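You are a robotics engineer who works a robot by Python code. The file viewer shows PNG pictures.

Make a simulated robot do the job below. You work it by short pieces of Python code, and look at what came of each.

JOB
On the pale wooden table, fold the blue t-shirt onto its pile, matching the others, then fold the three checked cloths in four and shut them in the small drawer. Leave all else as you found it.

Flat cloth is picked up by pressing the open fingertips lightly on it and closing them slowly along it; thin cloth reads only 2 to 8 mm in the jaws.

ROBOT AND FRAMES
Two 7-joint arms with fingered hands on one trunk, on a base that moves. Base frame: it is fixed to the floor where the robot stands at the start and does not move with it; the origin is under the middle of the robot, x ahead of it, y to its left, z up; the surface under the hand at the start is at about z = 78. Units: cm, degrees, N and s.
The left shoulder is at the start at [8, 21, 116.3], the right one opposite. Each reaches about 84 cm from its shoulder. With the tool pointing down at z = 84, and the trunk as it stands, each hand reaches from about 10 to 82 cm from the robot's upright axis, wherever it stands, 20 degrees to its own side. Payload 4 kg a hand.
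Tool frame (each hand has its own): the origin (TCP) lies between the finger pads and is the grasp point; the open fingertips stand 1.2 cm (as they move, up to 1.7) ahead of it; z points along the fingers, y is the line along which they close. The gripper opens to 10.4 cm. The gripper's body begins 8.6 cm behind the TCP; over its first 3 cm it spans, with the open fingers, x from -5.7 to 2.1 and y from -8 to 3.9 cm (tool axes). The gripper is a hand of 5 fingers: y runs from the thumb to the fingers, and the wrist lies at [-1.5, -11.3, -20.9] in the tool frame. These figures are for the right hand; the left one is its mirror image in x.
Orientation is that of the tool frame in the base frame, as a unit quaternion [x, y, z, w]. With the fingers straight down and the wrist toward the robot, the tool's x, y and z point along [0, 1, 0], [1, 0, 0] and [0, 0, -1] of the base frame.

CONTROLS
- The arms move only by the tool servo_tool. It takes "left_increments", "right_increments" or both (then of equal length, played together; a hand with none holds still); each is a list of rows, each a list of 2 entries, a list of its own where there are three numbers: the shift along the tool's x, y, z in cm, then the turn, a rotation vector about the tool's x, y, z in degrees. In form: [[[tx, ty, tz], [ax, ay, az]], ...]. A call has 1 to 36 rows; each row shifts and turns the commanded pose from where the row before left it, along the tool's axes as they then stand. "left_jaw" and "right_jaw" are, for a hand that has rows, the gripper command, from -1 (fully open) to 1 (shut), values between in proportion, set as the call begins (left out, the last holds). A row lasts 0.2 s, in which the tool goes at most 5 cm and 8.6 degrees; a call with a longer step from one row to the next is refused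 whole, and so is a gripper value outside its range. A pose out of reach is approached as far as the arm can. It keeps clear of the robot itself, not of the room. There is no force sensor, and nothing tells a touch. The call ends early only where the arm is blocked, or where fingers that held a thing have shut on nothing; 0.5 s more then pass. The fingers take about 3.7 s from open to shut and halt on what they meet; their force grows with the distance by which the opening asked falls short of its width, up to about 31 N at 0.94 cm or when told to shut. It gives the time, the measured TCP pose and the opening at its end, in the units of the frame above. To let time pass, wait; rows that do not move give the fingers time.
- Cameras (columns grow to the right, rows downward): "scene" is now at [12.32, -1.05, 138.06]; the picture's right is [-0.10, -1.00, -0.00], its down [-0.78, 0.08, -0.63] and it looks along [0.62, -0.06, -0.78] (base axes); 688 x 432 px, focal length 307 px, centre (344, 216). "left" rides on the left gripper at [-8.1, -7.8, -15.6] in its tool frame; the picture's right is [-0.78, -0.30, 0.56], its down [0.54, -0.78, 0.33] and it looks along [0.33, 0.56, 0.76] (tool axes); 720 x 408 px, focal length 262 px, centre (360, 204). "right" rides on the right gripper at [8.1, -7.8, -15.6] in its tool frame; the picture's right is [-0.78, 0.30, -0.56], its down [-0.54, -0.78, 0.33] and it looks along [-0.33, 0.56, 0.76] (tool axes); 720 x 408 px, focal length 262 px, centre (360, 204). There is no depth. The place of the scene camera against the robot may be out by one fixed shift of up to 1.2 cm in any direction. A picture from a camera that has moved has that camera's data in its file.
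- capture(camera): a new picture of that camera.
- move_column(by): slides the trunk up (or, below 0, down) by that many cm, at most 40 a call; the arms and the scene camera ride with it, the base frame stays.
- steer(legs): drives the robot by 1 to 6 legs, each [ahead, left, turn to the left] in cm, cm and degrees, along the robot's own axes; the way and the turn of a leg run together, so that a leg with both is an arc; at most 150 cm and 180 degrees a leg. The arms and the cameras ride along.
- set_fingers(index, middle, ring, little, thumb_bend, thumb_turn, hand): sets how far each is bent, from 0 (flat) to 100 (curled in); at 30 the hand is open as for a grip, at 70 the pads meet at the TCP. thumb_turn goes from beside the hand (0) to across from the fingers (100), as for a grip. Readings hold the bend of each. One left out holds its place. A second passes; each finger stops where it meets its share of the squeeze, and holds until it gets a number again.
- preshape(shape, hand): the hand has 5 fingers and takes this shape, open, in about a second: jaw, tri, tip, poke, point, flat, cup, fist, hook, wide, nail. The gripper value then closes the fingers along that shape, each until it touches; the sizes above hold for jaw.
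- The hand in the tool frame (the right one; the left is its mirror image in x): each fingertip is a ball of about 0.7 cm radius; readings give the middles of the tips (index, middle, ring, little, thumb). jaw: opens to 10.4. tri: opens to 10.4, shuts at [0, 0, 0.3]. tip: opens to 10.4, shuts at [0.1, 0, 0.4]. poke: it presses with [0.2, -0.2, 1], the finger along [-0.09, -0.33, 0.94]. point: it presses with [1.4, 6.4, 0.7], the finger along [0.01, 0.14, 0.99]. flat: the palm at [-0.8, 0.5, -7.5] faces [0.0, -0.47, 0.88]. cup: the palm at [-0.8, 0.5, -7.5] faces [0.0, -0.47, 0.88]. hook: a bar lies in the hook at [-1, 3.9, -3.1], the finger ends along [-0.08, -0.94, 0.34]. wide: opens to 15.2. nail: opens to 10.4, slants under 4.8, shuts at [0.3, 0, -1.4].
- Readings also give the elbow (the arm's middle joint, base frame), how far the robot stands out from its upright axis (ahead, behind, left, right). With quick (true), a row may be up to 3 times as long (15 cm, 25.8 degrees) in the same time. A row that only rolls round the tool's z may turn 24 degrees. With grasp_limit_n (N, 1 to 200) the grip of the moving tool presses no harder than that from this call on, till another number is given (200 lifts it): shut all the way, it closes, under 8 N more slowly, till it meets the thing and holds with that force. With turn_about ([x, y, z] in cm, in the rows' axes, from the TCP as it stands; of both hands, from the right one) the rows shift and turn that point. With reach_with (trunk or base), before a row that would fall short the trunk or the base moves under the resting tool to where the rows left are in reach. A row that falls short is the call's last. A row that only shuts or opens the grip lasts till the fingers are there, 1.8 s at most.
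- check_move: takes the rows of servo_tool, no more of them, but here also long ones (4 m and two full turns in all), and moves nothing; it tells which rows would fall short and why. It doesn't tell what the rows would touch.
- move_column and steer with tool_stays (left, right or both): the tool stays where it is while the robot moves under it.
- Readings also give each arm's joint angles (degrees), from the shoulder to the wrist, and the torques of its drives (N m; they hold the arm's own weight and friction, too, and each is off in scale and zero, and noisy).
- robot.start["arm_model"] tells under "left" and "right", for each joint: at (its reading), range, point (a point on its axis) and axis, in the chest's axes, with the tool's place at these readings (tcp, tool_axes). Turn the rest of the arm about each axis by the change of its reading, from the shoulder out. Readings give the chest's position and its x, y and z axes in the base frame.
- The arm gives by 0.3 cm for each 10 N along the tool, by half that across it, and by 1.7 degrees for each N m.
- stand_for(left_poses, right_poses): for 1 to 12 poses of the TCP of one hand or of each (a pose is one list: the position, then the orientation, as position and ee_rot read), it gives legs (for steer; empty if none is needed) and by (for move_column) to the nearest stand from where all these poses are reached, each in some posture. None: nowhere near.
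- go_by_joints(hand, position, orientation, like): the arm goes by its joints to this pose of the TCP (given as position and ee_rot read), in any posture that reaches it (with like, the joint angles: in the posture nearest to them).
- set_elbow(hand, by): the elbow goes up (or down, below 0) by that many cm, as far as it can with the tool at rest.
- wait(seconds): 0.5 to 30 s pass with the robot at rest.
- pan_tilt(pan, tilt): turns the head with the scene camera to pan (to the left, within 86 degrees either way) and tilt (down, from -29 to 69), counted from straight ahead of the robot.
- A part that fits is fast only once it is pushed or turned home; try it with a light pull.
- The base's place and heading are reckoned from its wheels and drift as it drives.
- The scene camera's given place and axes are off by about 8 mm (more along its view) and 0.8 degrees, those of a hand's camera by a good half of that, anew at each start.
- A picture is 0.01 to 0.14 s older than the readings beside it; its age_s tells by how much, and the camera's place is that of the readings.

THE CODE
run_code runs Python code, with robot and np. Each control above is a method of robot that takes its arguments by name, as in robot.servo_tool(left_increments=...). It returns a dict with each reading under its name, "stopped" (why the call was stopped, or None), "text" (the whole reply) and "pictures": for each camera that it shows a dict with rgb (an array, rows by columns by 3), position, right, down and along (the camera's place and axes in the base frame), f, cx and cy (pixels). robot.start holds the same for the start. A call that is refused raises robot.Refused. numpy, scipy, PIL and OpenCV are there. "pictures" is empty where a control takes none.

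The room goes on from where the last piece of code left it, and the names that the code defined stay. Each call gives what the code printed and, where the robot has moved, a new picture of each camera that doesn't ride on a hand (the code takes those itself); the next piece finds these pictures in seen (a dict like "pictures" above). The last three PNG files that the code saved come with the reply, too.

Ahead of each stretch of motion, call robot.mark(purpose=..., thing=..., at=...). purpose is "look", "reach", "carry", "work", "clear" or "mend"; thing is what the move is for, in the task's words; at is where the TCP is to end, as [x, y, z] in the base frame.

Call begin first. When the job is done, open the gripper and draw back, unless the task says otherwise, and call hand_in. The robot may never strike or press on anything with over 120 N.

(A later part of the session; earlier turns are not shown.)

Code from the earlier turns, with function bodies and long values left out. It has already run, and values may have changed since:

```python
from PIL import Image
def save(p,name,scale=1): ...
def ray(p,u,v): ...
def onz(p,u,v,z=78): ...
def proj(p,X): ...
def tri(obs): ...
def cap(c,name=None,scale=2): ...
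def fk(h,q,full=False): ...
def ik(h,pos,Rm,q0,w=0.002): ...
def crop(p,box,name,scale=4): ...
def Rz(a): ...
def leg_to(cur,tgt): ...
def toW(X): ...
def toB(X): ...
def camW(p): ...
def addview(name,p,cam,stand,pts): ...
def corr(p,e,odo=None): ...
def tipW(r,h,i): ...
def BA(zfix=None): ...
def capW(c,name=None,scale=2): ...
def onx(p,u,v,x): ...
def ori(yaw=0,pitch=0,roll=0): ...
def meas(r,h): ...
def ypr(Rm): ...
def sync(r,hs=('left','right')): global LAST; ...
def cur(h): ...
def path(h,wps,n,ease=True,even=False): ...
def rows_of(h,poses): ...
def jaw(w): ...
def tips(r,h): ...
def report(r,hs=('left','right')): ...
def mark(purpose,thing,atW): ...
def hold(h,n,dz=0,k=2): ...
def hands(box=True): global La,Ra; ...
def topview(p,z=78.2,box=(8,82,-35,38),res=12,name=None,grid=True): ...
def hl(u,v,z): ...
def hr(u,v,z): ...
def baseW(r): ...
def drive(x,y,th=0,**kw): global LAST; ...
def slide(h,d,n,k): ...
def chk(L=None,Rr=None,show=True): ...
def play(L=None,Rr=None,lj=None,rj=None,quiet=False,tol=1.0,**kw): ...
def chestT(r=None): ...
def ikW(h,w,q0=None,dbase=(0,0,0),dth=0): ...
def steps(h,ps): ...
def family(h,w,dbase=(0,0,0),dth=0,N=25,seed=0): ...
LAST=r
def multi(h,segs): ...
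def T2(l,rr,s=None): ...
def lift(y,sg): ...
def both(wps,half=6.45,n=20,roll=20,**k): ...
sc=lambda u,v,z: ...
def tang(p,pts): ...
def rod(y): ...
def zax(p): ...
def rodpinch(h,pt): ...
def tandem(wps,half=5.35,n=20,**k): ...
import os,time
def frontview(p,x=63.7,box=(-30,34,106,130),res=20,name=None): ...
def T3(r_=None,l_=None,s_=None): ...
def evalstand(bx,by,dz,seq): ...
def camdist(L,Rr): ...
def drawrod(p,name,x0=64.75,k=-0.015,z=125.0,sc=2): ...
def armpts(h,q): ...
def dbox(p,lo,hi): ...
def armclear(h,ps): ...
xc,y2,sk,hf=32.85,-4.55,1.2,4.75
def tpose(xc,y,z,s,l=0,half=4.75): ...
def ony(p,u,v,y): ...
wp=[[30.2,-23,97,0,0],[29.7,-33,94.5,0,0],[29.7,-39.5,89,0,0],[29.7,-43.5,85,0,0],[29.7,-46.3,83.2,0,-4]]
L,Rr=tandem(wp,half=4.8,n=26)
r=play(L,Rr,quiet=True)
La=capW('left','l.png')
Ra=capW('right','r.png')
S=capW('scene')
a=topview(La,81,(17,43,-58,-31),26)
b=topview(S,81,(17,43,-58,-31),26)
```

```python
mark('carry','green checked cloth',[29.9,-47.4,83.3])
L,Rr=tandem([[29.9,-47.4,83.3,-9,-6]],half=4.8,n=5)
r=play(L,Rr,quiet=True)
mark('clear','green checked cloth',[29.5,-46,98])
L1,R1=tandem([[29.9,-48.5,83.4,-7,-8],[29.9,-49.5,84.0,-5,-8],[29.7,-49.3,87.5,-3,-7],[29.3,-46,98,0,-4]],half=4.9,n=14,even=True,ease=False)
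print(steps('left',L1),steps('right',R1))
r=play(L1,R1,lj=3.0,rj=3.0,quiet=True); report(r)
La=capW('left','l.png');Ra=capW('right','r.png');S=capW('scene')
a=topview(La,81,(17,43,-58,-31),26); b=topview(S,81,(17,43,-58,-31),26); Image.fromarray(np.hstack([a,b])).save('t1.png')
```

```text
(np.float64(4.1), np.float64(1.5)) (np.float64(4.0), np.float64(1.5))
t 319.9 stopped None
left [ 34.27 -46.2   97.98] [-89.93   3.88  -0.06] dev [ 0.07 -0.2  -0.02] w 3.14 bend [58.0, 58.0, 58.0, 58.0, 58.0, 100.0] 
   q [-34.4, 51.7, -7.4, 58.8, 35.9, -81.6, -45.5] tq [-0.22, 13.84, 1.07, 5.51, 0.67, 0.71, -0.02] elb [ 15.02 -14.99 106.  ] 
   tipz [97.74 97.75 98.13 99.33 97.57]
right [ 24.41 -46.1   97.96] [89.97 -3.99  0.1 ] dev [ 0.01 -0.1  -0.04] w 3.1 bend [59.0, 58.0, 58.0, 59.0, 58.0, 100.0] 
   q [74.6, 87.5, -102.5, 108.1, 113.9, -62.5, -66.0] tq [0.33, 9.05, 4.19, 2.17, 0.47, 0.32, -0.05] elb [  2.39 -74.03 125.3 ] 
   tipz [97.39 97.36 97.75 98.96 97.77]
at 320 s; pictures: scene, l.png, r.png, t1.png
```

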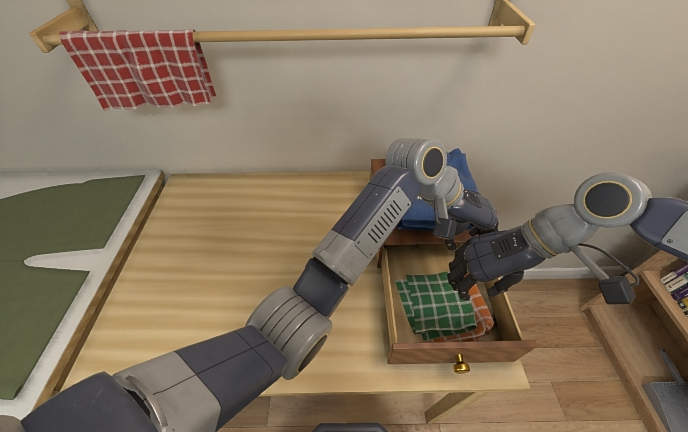

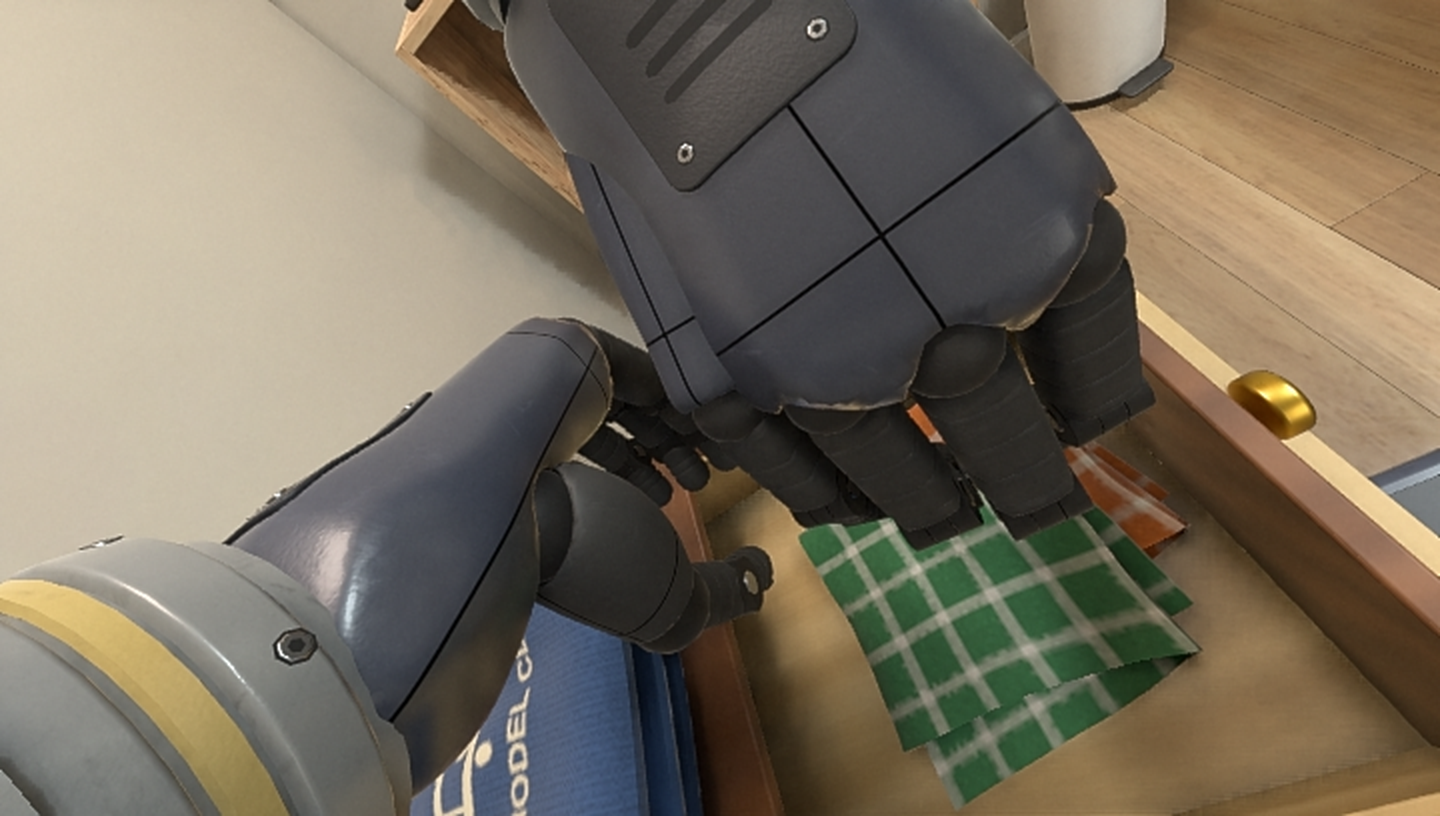

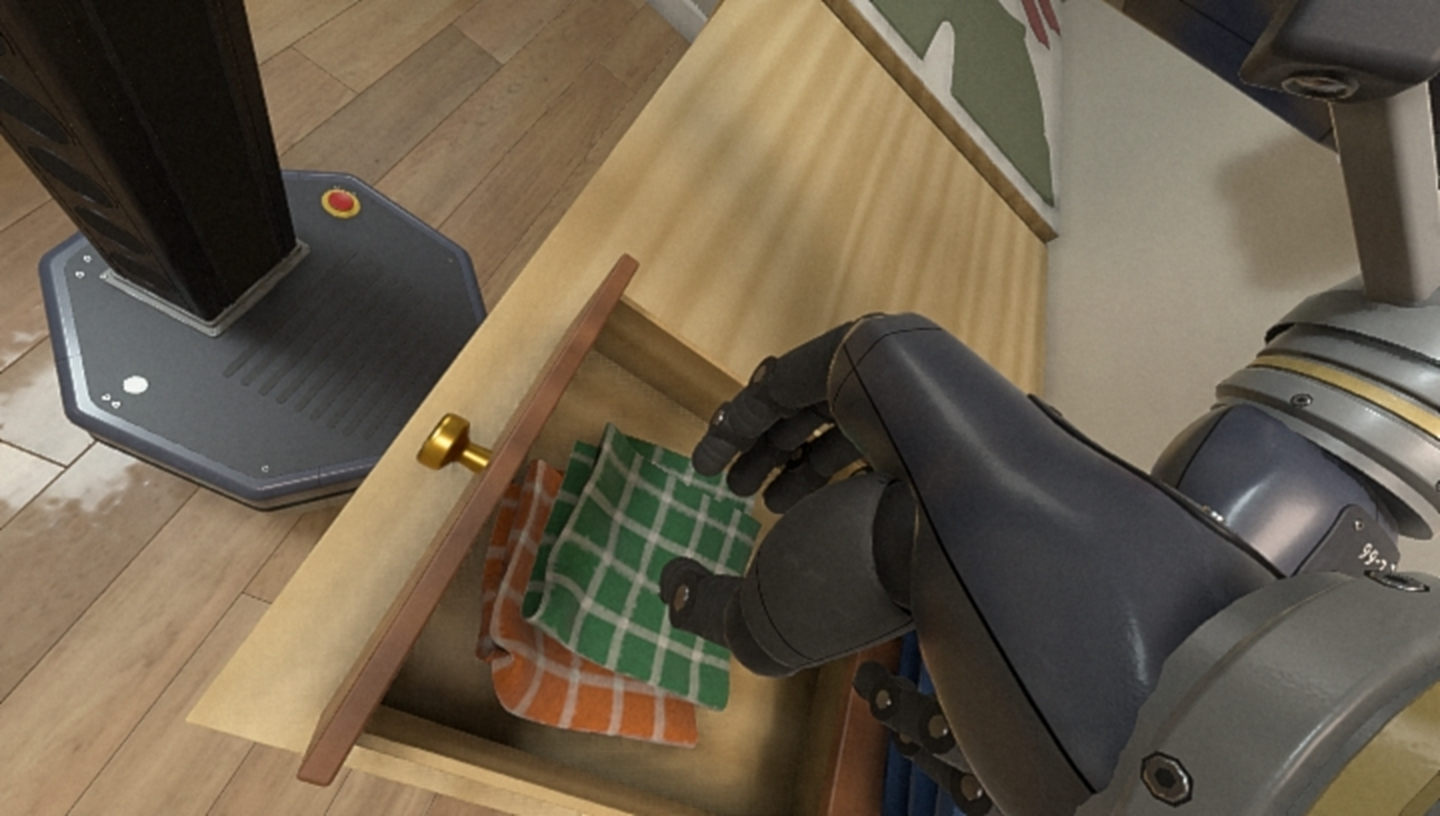

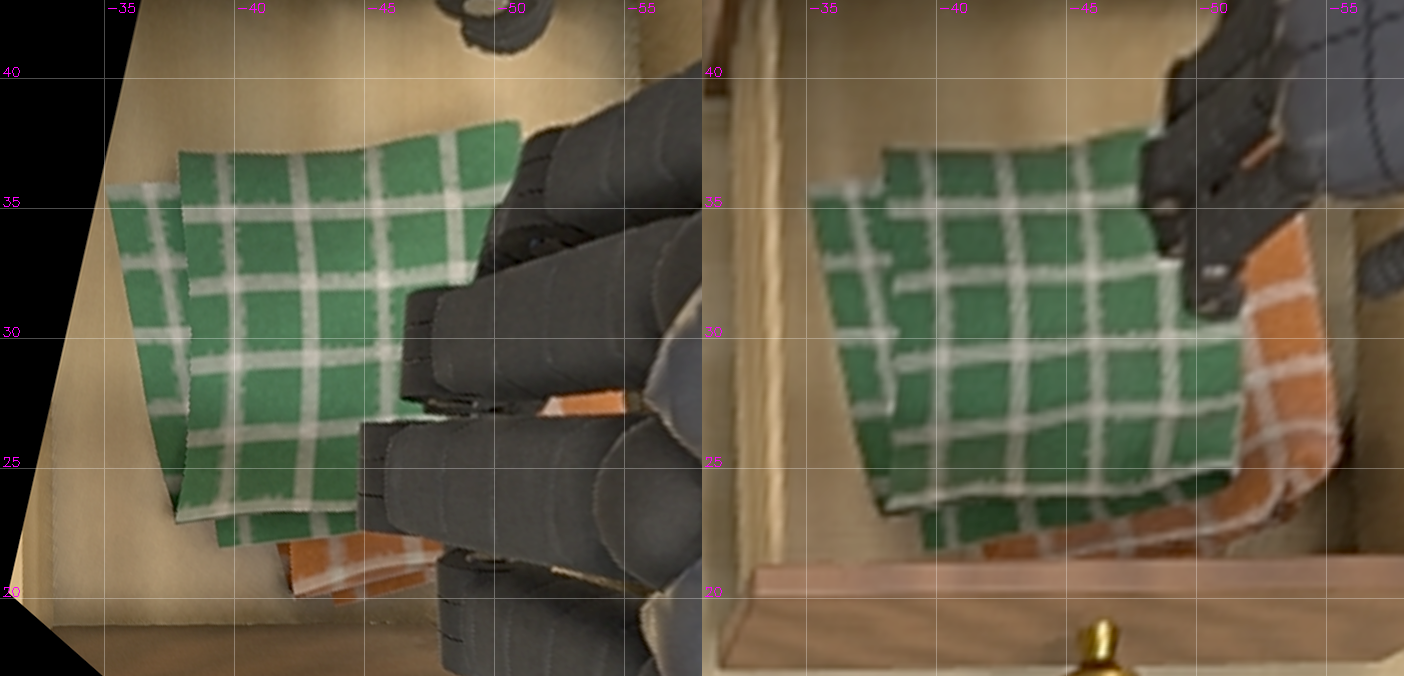

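```python
crop(Ra,(230,200,390,385),'c1.png',6); crop(La,(390,210,610,408),'c2.png',5); crop(S,(385,262,505,348),'c3.png',11)
```

```text
at 320 s; pictures: c1.png, c2.png, c3.png
```

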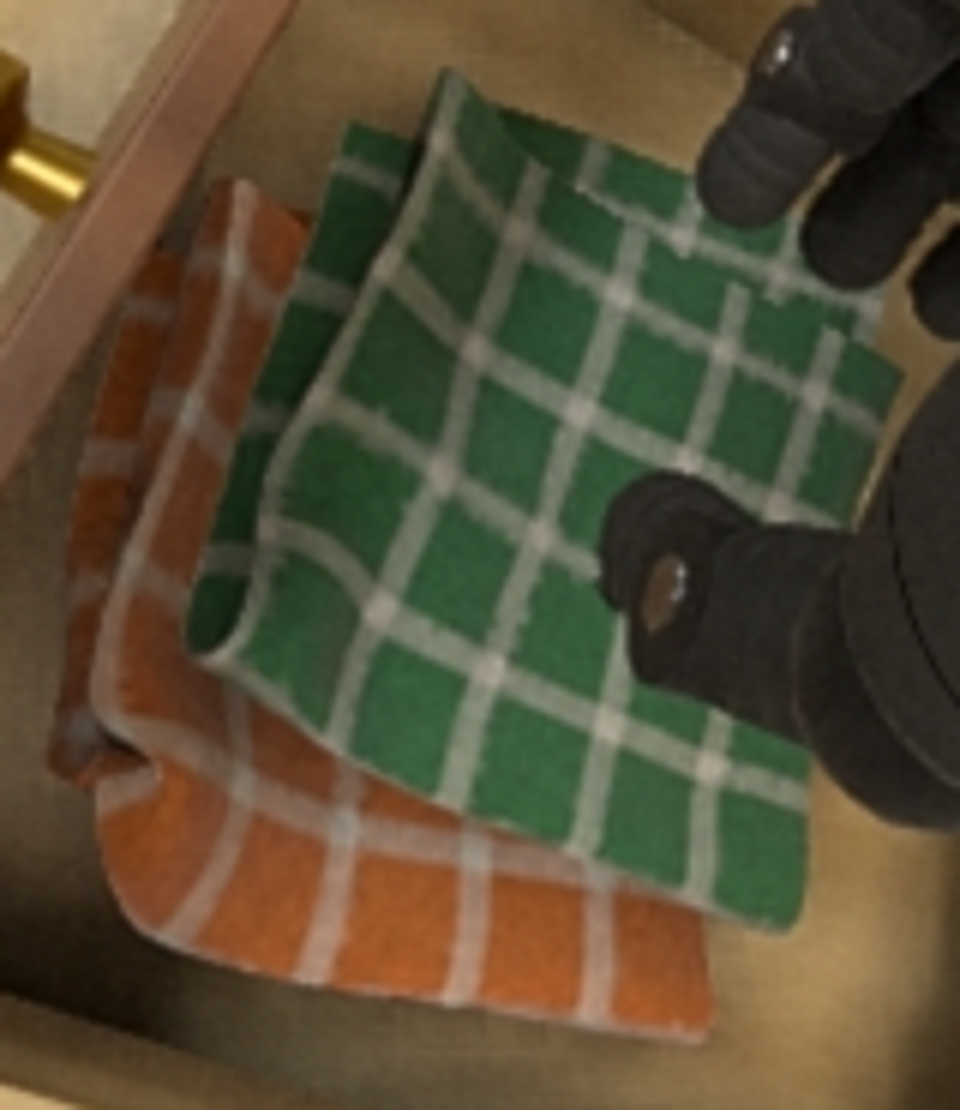

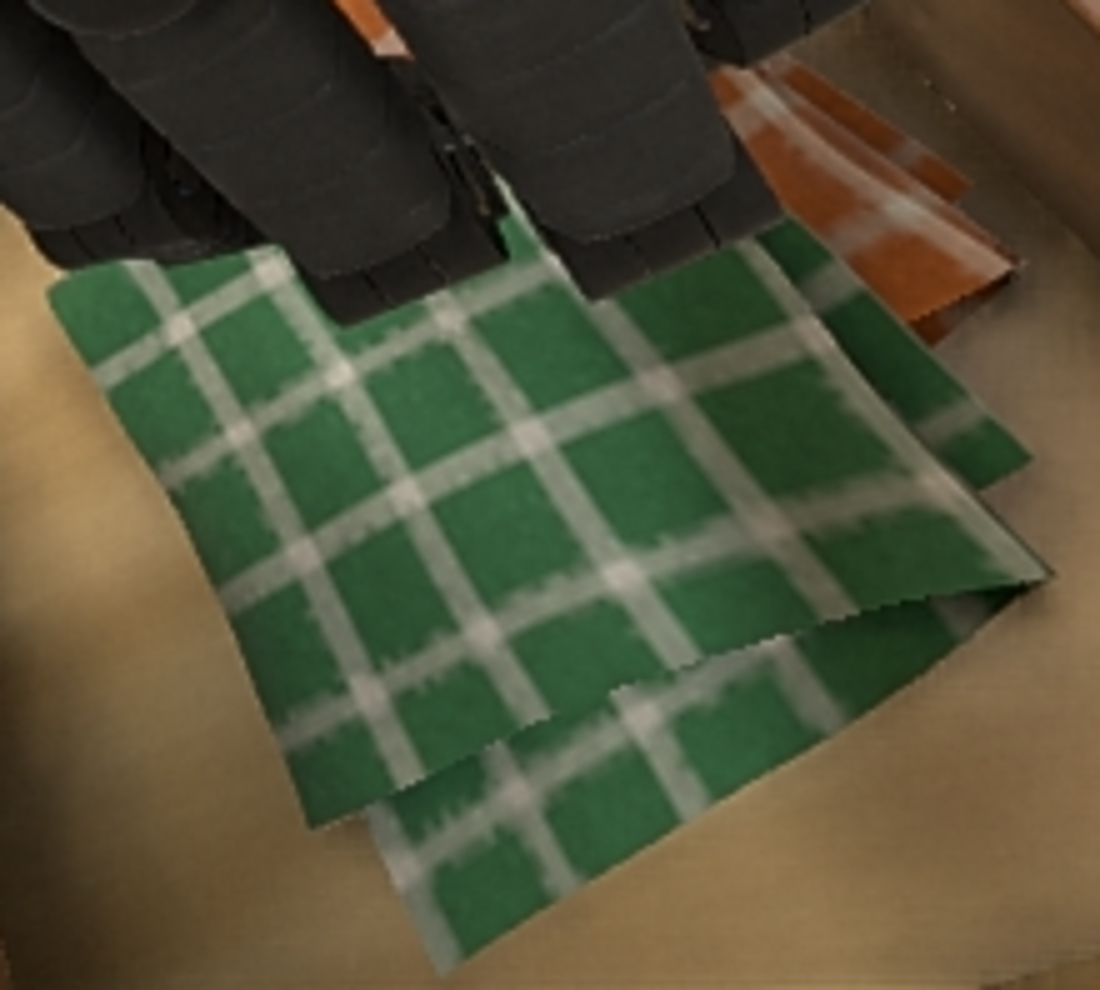

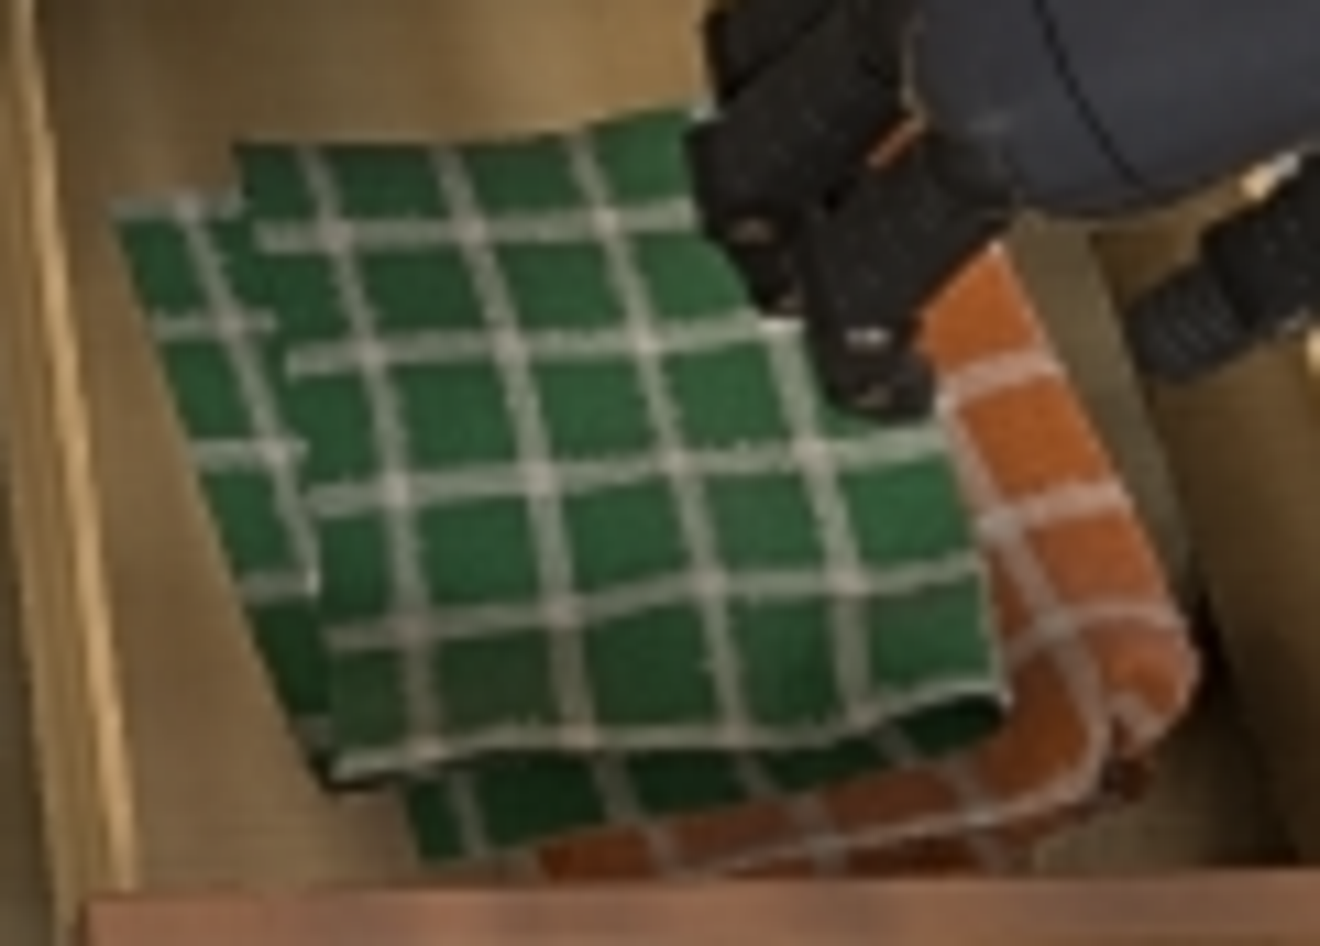

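```python
def T3(r_=None,l_=None,s_=None):
    o=[]
    if r_: o.append((Ra,230+r_[0]/6,200+r_[1]/6))
    if l_: o.append((La,390+l_[0]/5,210+l_[1]/5))
    if s_: o.append((S,385+s_[0]/11,262+s_[1]/11))
    X,res=tri(o); return X,np.abs(res).max().round(1)
for n,a in dict(L1=((905,372),(310,828),(233,145)),L2=(None,(447,975),(110,207)),nearTop=((447,68),(1055,575),(328,785)),nearBot=((348,122),(1033,458),(422,862)),
  h1v1=((815,397),(370,695),(336,236)),h3v1=((620,297),(622,577),(398,493)),h4v1=((517,235),(768,525),(414,630)),h5v1=((440,148),(938,487),(427,748)),
  h5v2=((387,270),(808,332),(578,737)),h5v3=((320,405),None,(733,735)),h5v4=((268,530),None,(858,718)),centre=((215,658),None,(1000,695)),h4v3=((443,475),None,(708,584)),h4v4=((380,610),None,(846,580)),h3v4=((490,670),(552,262),(808,452)),
  h1v4=((708,768),(177,328),None),farfold=((788,935),(48,290),None),h3v2=((580,412),(530,437),(541,473)),h3v3=((540,535),(447,318),(677,462)),botv8=((290,285),(840,285),(605,780))).items(): print(n,*T3(*a))
```

```text
L1 [ 37.33 -37.97  80.76] 0.9
L2 [ 35.69 -35.05  81.07] 0.1
nearTop [ 22.97 -37.81  81.71] 1.4
nearBot [ 21.9  -39.6   80.49] 1.4
h1v1 [ 34.92 -39.82  80.99] 1.7
h3v1 [ 29.13 -40.16  81.08] 1.4
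h4v1 [ 26.31 -40.07  80.95] 1.3
h5v1 [ 23.58 -39.64  82.05] 1.8
h5v2 [ 23.74 -42.59  82.16] 1.0
h5v3 [ 23.81 -45.64  82.12] 0.1
h5v4 [ 24.06 -48.1   82.16] 0.5
centre [ 24.03 -50.49  83.27] 1.0
h4v3 [ 26.73 -45.78  82.22] 0.2
h4v4 [ 26.78 -48.54  82.14] 0.6
h3v4 [ 28.14 -47.37  83.38] 22.4
h1v4 [ 35.42 -48.49  80.98] 0.4
farfold [ 38.18 -50.84  81.57] 1.1
h3v2 [ 29.27 -43.04  81.47] 1.5
h3v3 [ 29.45 -45.81  81.62] 0.9
botv8 [ 22.76 -43.34  81.14] 4.0
at 320 s; pictures: none, as the robot has not moved
```

```python
S=capW('scene','s.png'); crop(S,(20,10,130,70),'c1.png',10)
b0=baseW(LAST); print(b0)
for z in (30,40,50): print(z,onz(S,160,176,z),onz(S,30,425,z))
for bx,by in [(-9.5,3),(-8.5,3),(-8.5,5)]:
  for pt in (3,8):
    out=[]
    for h,y,ro,q0 in (('left',26,-12,[0,80,0,40,0,-70,0.]),('right',7,12,[-10,100,-42,18,38,-68,26.])):
        q,e=ikW(h,[64.1,y,127.3,0,pt,ro],np.array(q0),dbase=(bx-b0[0],by-b0[1],0)); out.append((np.round(q),round(e,2)))
    print(bx,by,pt,out)
```

```text
[-11.62 -23.77  -0.1 ]
30 [128.87  81.67  30.  ] [12.1  78.84 30.  ]
40 [117.98  72.71  40.  ] [11.14 70.13 40.  ]
50 [107.09  63.76  50.  ] [10.18 61.42 50.  ]
-9.5 3 3 [(array([  7.,  98.,   7.,  26.,   7., -85.,  -2.]), np.float64(0.0)), (array([-18., 109., -42.,   4.,  38., -70.,  25.]), np.float64(0.21))]
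-9.5 3 8 [(array([  6.,  92.,   8.,  37.,   8., -86.,  -3.]), np.float64(0.0)), (array([-13., 102., -43.,  21.,  37., -72.,  31.]), np.float64(0.0))]
-8.5 3 3 [(array([  6.,  96.,   8.,  32.,   7., -89.,  -2.]), np.float64(0.0)), (array([-16., 106., -42.,  12.,  38., -74.,  28.]), np.float64(0.0))]
-8.5 3 8 [(array([  6.,  90.,   8.,  42.,   8., -88.,  -3.]), np.float64(0.0)), (array([-11., 100., -43.,  27.,  36., -74.,  33.]), np.float64(0.0))]
-8.5 5 3 [(array([  4.,  95.,   7.,  33.,   7., -89.,   0.]), np.float64(0.0)), (array([-12., 104., -41.,  18.,  39., -76.,  28.]), np.float64(0.0))]
-8.5 5 8 [(array([  4.,  90.,   7.,  43.,   7., -88.,  -1.]), np.float64(0.0)), (array([ -8.,  99., -42.,  31.,  37., -76.,  32.]), np.float64(0.0))]
at 320 s; pictures: s.png, c1.png
```

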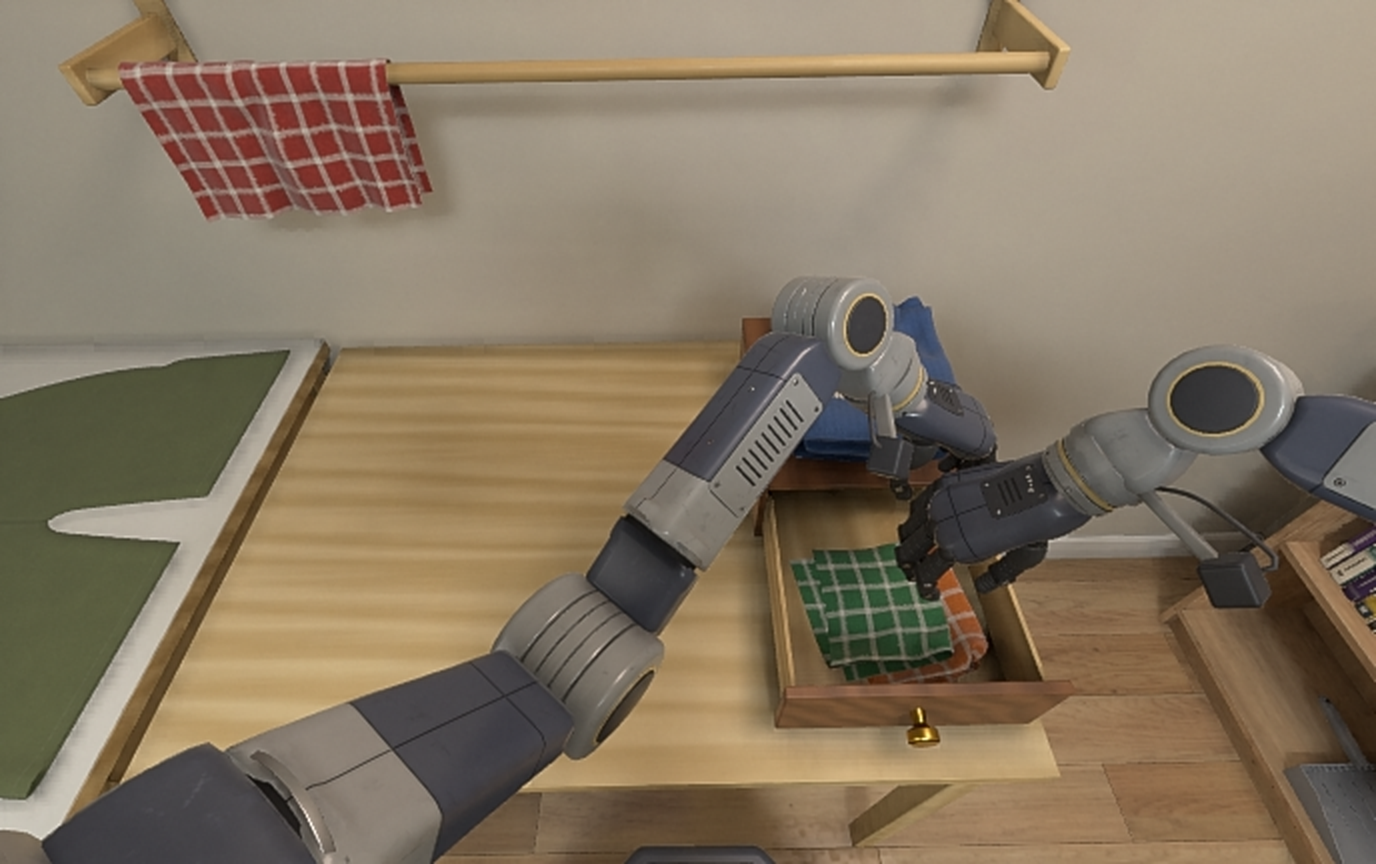

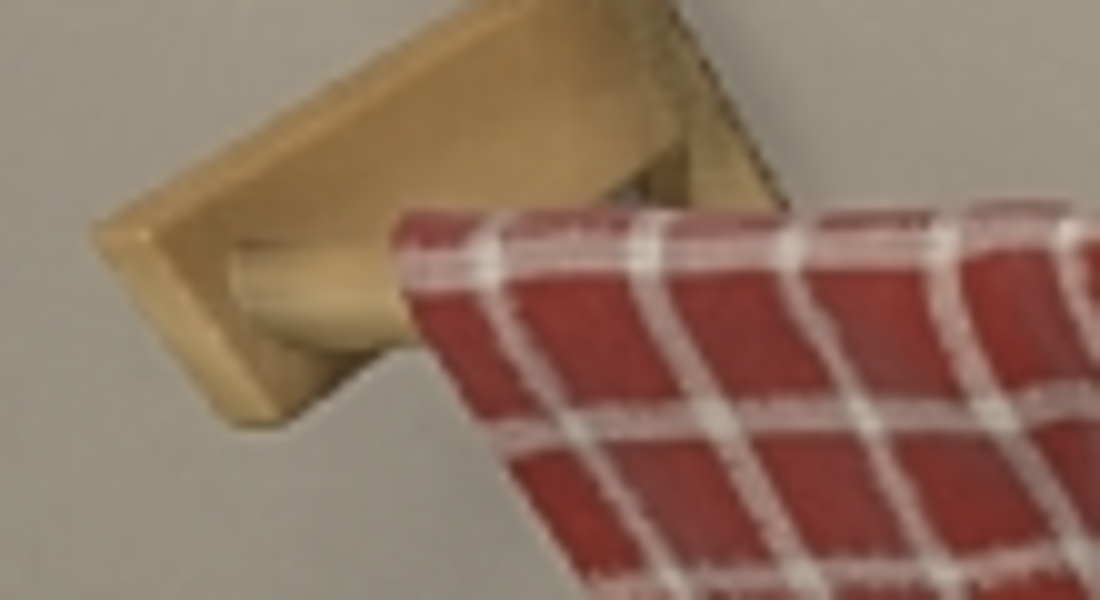

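```python
print(onx(S,44,38.5,63.6),onx(S,59.5,35,63.4),onx(S,194,33,63.9))
ptL,ptR=10,5
dB=np.array([-8.5-b0[0],4-b0[1],0])
pl=rod(26.5)+[0.1,0,0]-5.6*zax(ptL); pr=rod(7.0)+[0.1,0,0]-5.6*zax(ptR)
L=path('left',[[37,-35,108,-65,8,-3],[47,-14,122,-25,13,-9],[*(pl-dB),0,ptL,-12]],23)
Rr=path('right',[[27,-44,106,70,2,3],[42,-34,121,28,12,9],[*(pr-dB),0,ptR,12]],23)
print(camdist(L,Rr),steps('left',L),steps('right',Rr),chk(L,Rr))
print(armclear('right',Rr))
```

```text
[ 63.6   33.26 125.15] [ 63.4   29.72 125.78] [ 63.9    4.71 125.63]
every row is in reach
[ 9.2  9.   8.9  8.9  9.1  9.4 10.  10.8 12.  12.8 13.7 14.7 15.8 16.6 15.7 14.8 13.9 13.1 12.3 11.7 11.1 10.7 10.4] (np.float64(3.8), np.float64(5.4)) (np.float64(3.5), np.float64(6.1)) True
right q [ -13.  115. -102.   13.   99.  -69.   30.] elbow [ 23.2  -40.72 139.2 ]
[[25.8 27.  28.3 29.9 31.5 33.2 34.9 36.7 38.5 40.3 42.  43.7 45.3 46.9 48.4 49.8 51.1 52.2 52.9 52.4 51.8 51.1 50.4]
 [36.5 37.7 39.  40.6 42.2 43.9 45.6 47.4 49.2 51.  52.7 54.4 56.  57.6 59.1 60.5 61.8 62.9 63.6 63.1 62.5 61.8 61.1]
 [ 0.   0.   0.   0.   0.   0.   0.   0.   0.   0.   0.   0.   0.   0.   0.   0.   0.   0.   0.   0.   0.   0.   0. ]]
at 320 s; pictures: scene
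```

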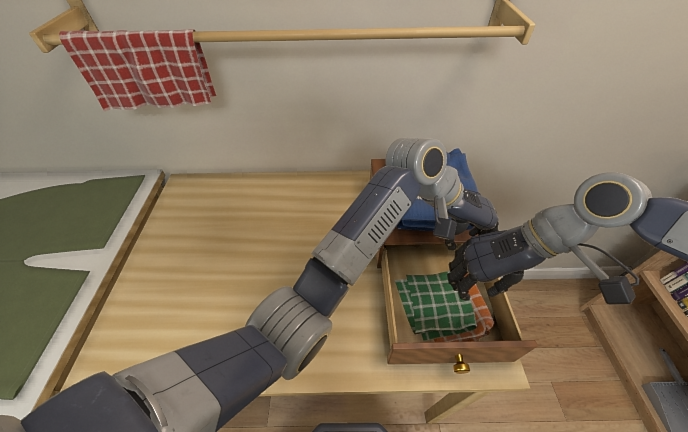

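```python
L=path('left',[[38,-35,108,-65,8,-3],[47.5,-14,122,-25,13,-9],[*(pl-dB),0,ptL,-12]],23)
Rr=path('right',[[26.5,-44,106,70,2,3],[42,-34,121,28,12,9],[*(pr-dB),0,ptR,12]],23)
print(camdist(L,Rr))
mark('reach','red checked cloth',(pl+pr)/2)
r=play(L,Rr,lj=4.0,rj=4.0,quiet=True)
r=drive(-8.5,4,0); report(r)
La=capW('left');Ra=capW('right');S=capW('scene')
drawrod(La,'l.png');drawrod(Ra,'r.png');drawrod(S,'s.png')
```

```text
[ 9.4  9.3  9.4  9.6 10.  10.5 11.1 11.8 12.6 13.2 13.9 14.8 15.8 16.6 15.7 14.8 13.9 13.  12.3 11.7 11.1 10.7 10.4]
base [-8.51  3.53 -0.3 ] None
t 329.3 stopped None
left [ 63.    25.79 130.56] [  0.2   10.   -12.12] dev [0. 0. 0.] w 3.99 bend [55.0, 54.0, 55.0, 55.0, 54.0, 100.0] 
   q [4.7, 91.8, 8.2, 46.6, 7.1, -92.2, -1.3] tq [-0.46, 16.61, -0.1, 3.86, 0.35, 1.13, -0.04] elb [ 29.63  26.56 125.2 ] 
   tipz [130.82 130.49 130.5  131.32 129.79]
right [ 63.78   6.29 130.61] [ 0.17  4.8  12.  ] dev [0. 0. 0.] w 3.99 bend [55.0, 55.0, 55.0, 55.0, 55.0, 100.0] 
   q [-10.8, 110.3, -64.4, 17.5, 61.5, -74.5, 30.7] tq [1.16, 16.49, 1.36, 3.14, -0.17, 0.7, -0.07] elb [ 27.86 -14.08 135.8 ] 
   tipz [130.52 130.27 130.11 131.16 130.06]
at 329 s; pictures: scene, l.png, r.png, s.png
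```

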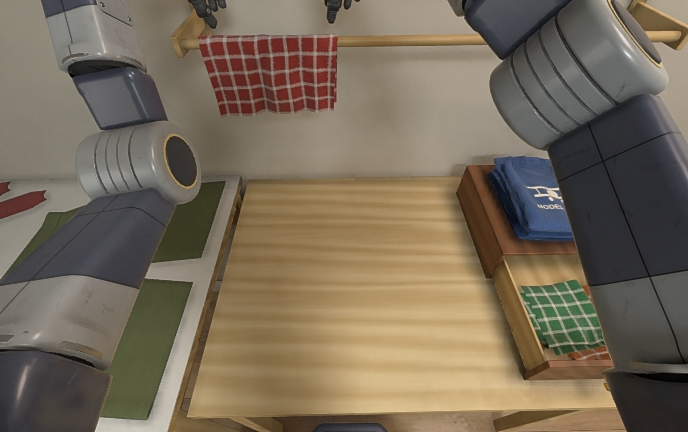

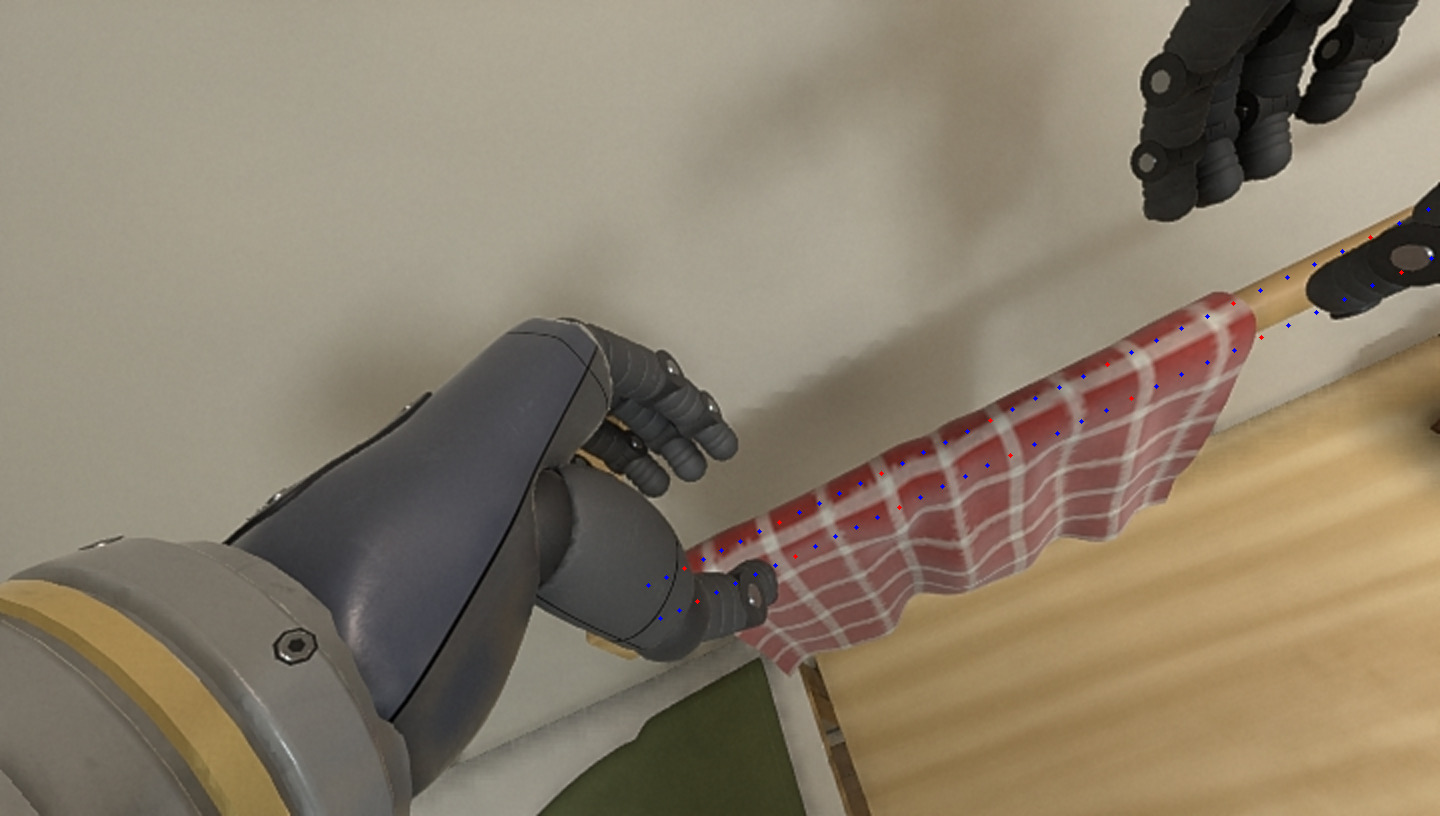

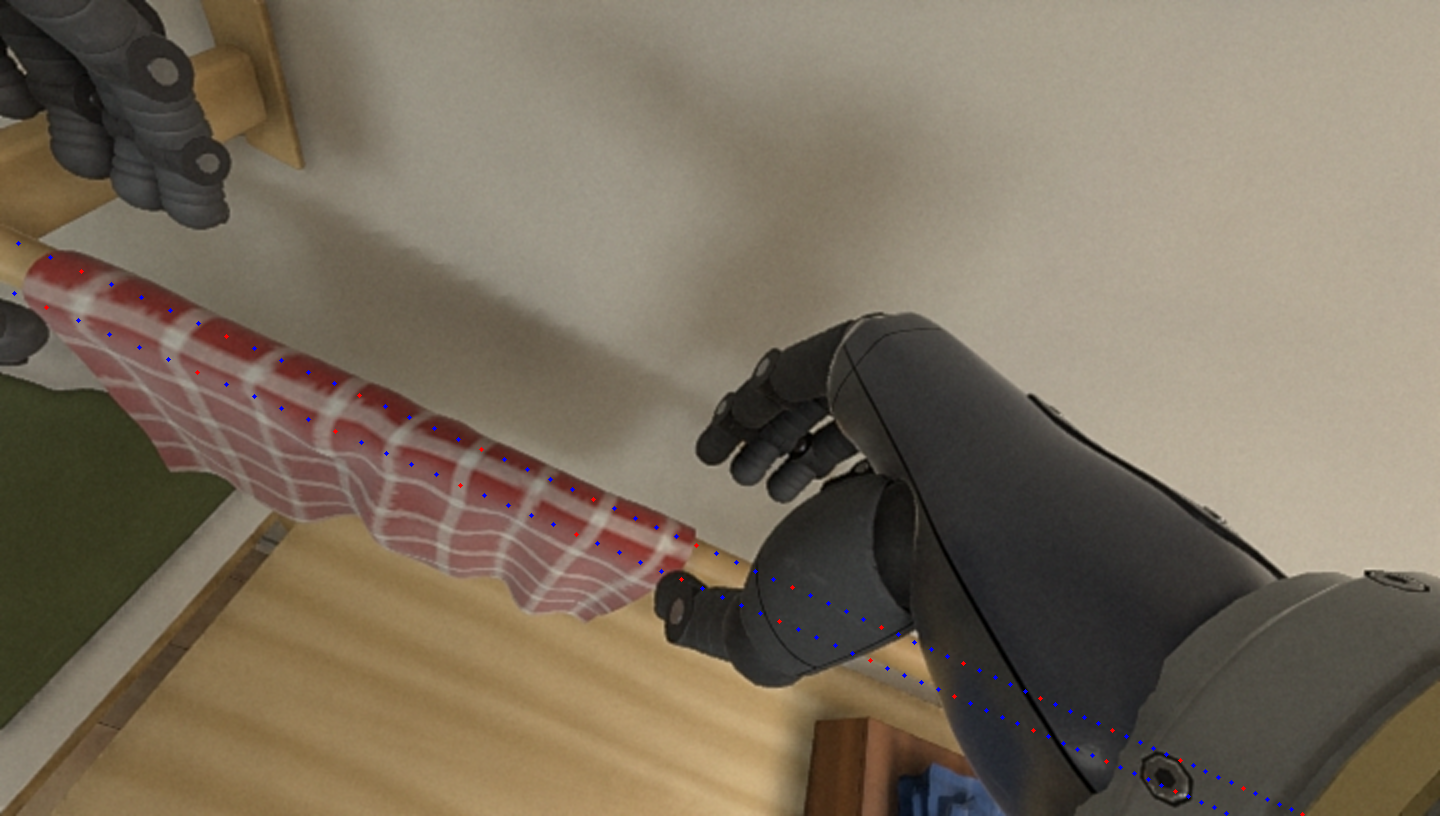

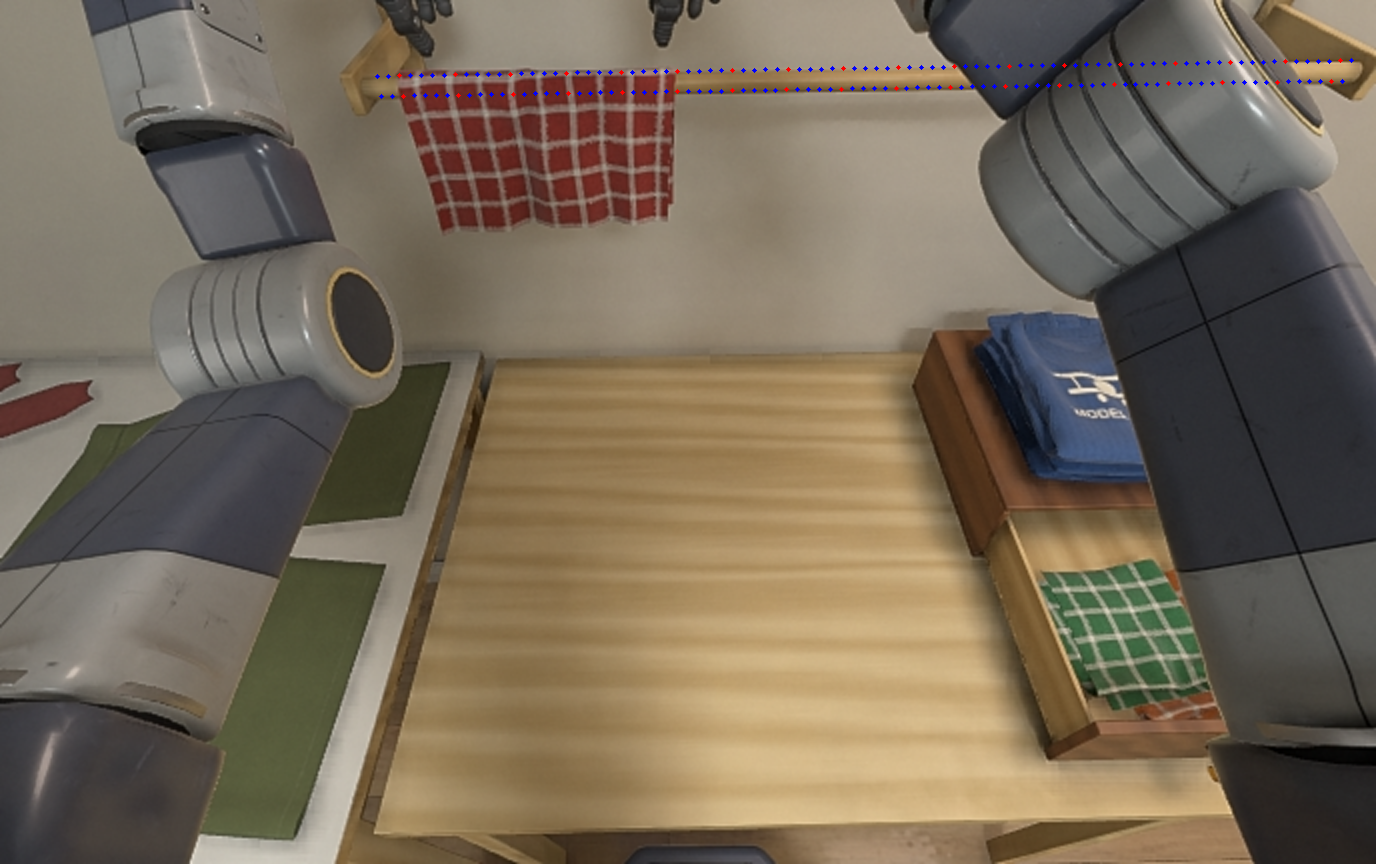

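```python
for l,rr in [((709,566),(81,303)),((768,540),(174,340)),((828,512),(254,380)),((889,484),(329,413)),((944,453),(395,441)),((1001,423),(466,465)),((1069,394),(537,491)),((1140,357),(599,518)),((1216,322),(668,544))]: print(*T2(l,rr))
print(onx(S,364/2,86/2,63.8))
drawrod(La,'l.png',x0=65.05);drawrod(Ra,'r.png',x0=65.05)
a=Image.open('l.png').crop((1100,180,1440,400)).resize((680,440)); b=Image.open('r.png').crop((0,180,340,400)).resize((680,440)); c=Image.open('r.png').crop((620,480,960,700)).resize((680,440))
o=Image.new('RGB',(1360,880)); o.paste(a,(0,0));o.paste(b,(680,0));o.paste(c,(680,440)); o.save('c1.png'); os.remove('l.png'); os.remove('r.png')
```

```text
[ 63.32  28.33 126.3 ] 3.3
[ 63.44  25.53 126.16] 1.9
[ 63.31  22.65 126.32] 2.7
[ 63.24  19.93 126.49] 2.2
[ 63.25  17.49 126.76] 3.0
[ 63.61  15.   126.46] 2.3
[ 63.86  12.21 126.08] 0.7
[ 63.77   9.56 126.49] 1.0
[ 64.15   6.4  125.93] 0.1
[ 63.8   33.41 125.04]
at 329 s; pictures: c1.png
```

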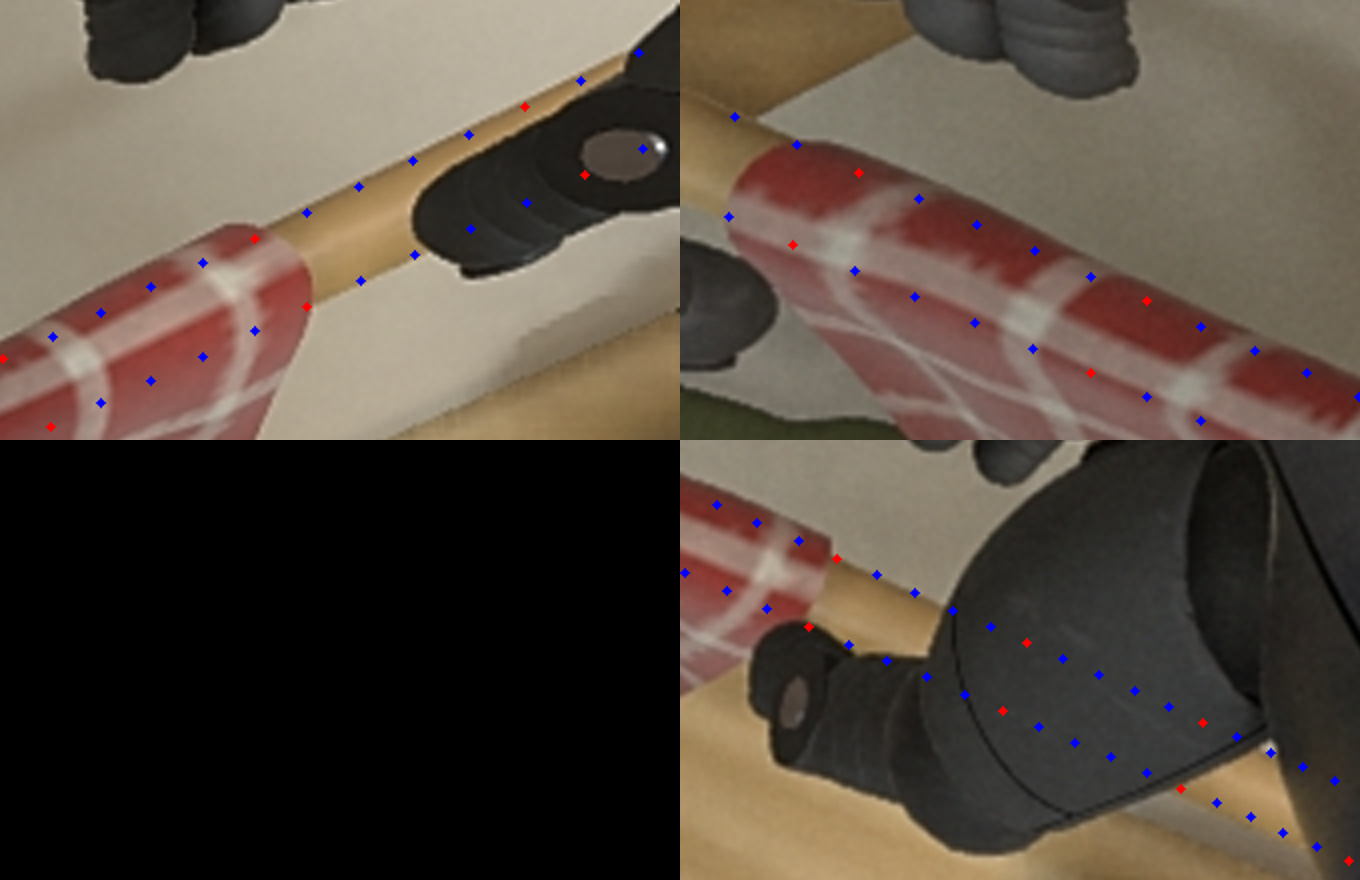

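```python
gl=rod(27.0)+[0.33,0,0]; gr=rod(7.35)+[0.28,0,0]
mark('reach','red checked cloth',(gl+gr)/2)
L=path('left',[[*(gl-3*zax(ptL)),0,ptL,-12],[*gl,0,ptL,-12]],7); Rr=path('right',[[*(gr-3*zax(ptR)),0,ptR,12],[*gr,0,ptR,12]],7)
print(chk(L,Rr))
r=play(L,Rr,lj=3.6,rj=3.6,quiet=True); report(r); hands(); os.replace('h.png','h0.png')
```

```text
every row is in reach
True
t 331.7 stopped None
left [ 64.14  26.84 125.06] [  0.2   10.   -12.12] dev [-0.04 -0.16  0.06] w 3.46 bend [56.0, 56.0, 56.0, 56.0, 57.0, 100.0] 
   q [5.5, 84.1, 8.9, 49.9, 7.9, -88.3, -3.7] tq [-0.66, 16.4, -0.4, 4.62, 0.31, 1.06, 0.04] elb [ 29.17  26.94 121.2 ] 
   tipz [125.25 124.91 124.9  125.82 124.39]
right [ 64.39   7.12 125.06] [ 0.17  4.75 12.11] dev [-0.04 -0.23  0.06] w 3.53 bend [56.0, 56.0, 56.0, 56.0, 57.0, 100.0] 
   q [-7.7, 103.1, -64.5, 26.2, 59.0, -71.4, 36.1] tq [1.34, 16.27, 2.24, 3.27, -0.17, 0.64, -0.11] elb [ 28.91 -15.48 132.2 ] 
   tipz [125.08 124.67 124.57 125.56 124.59]
at 332 s; pictures: scene, h0.png
```

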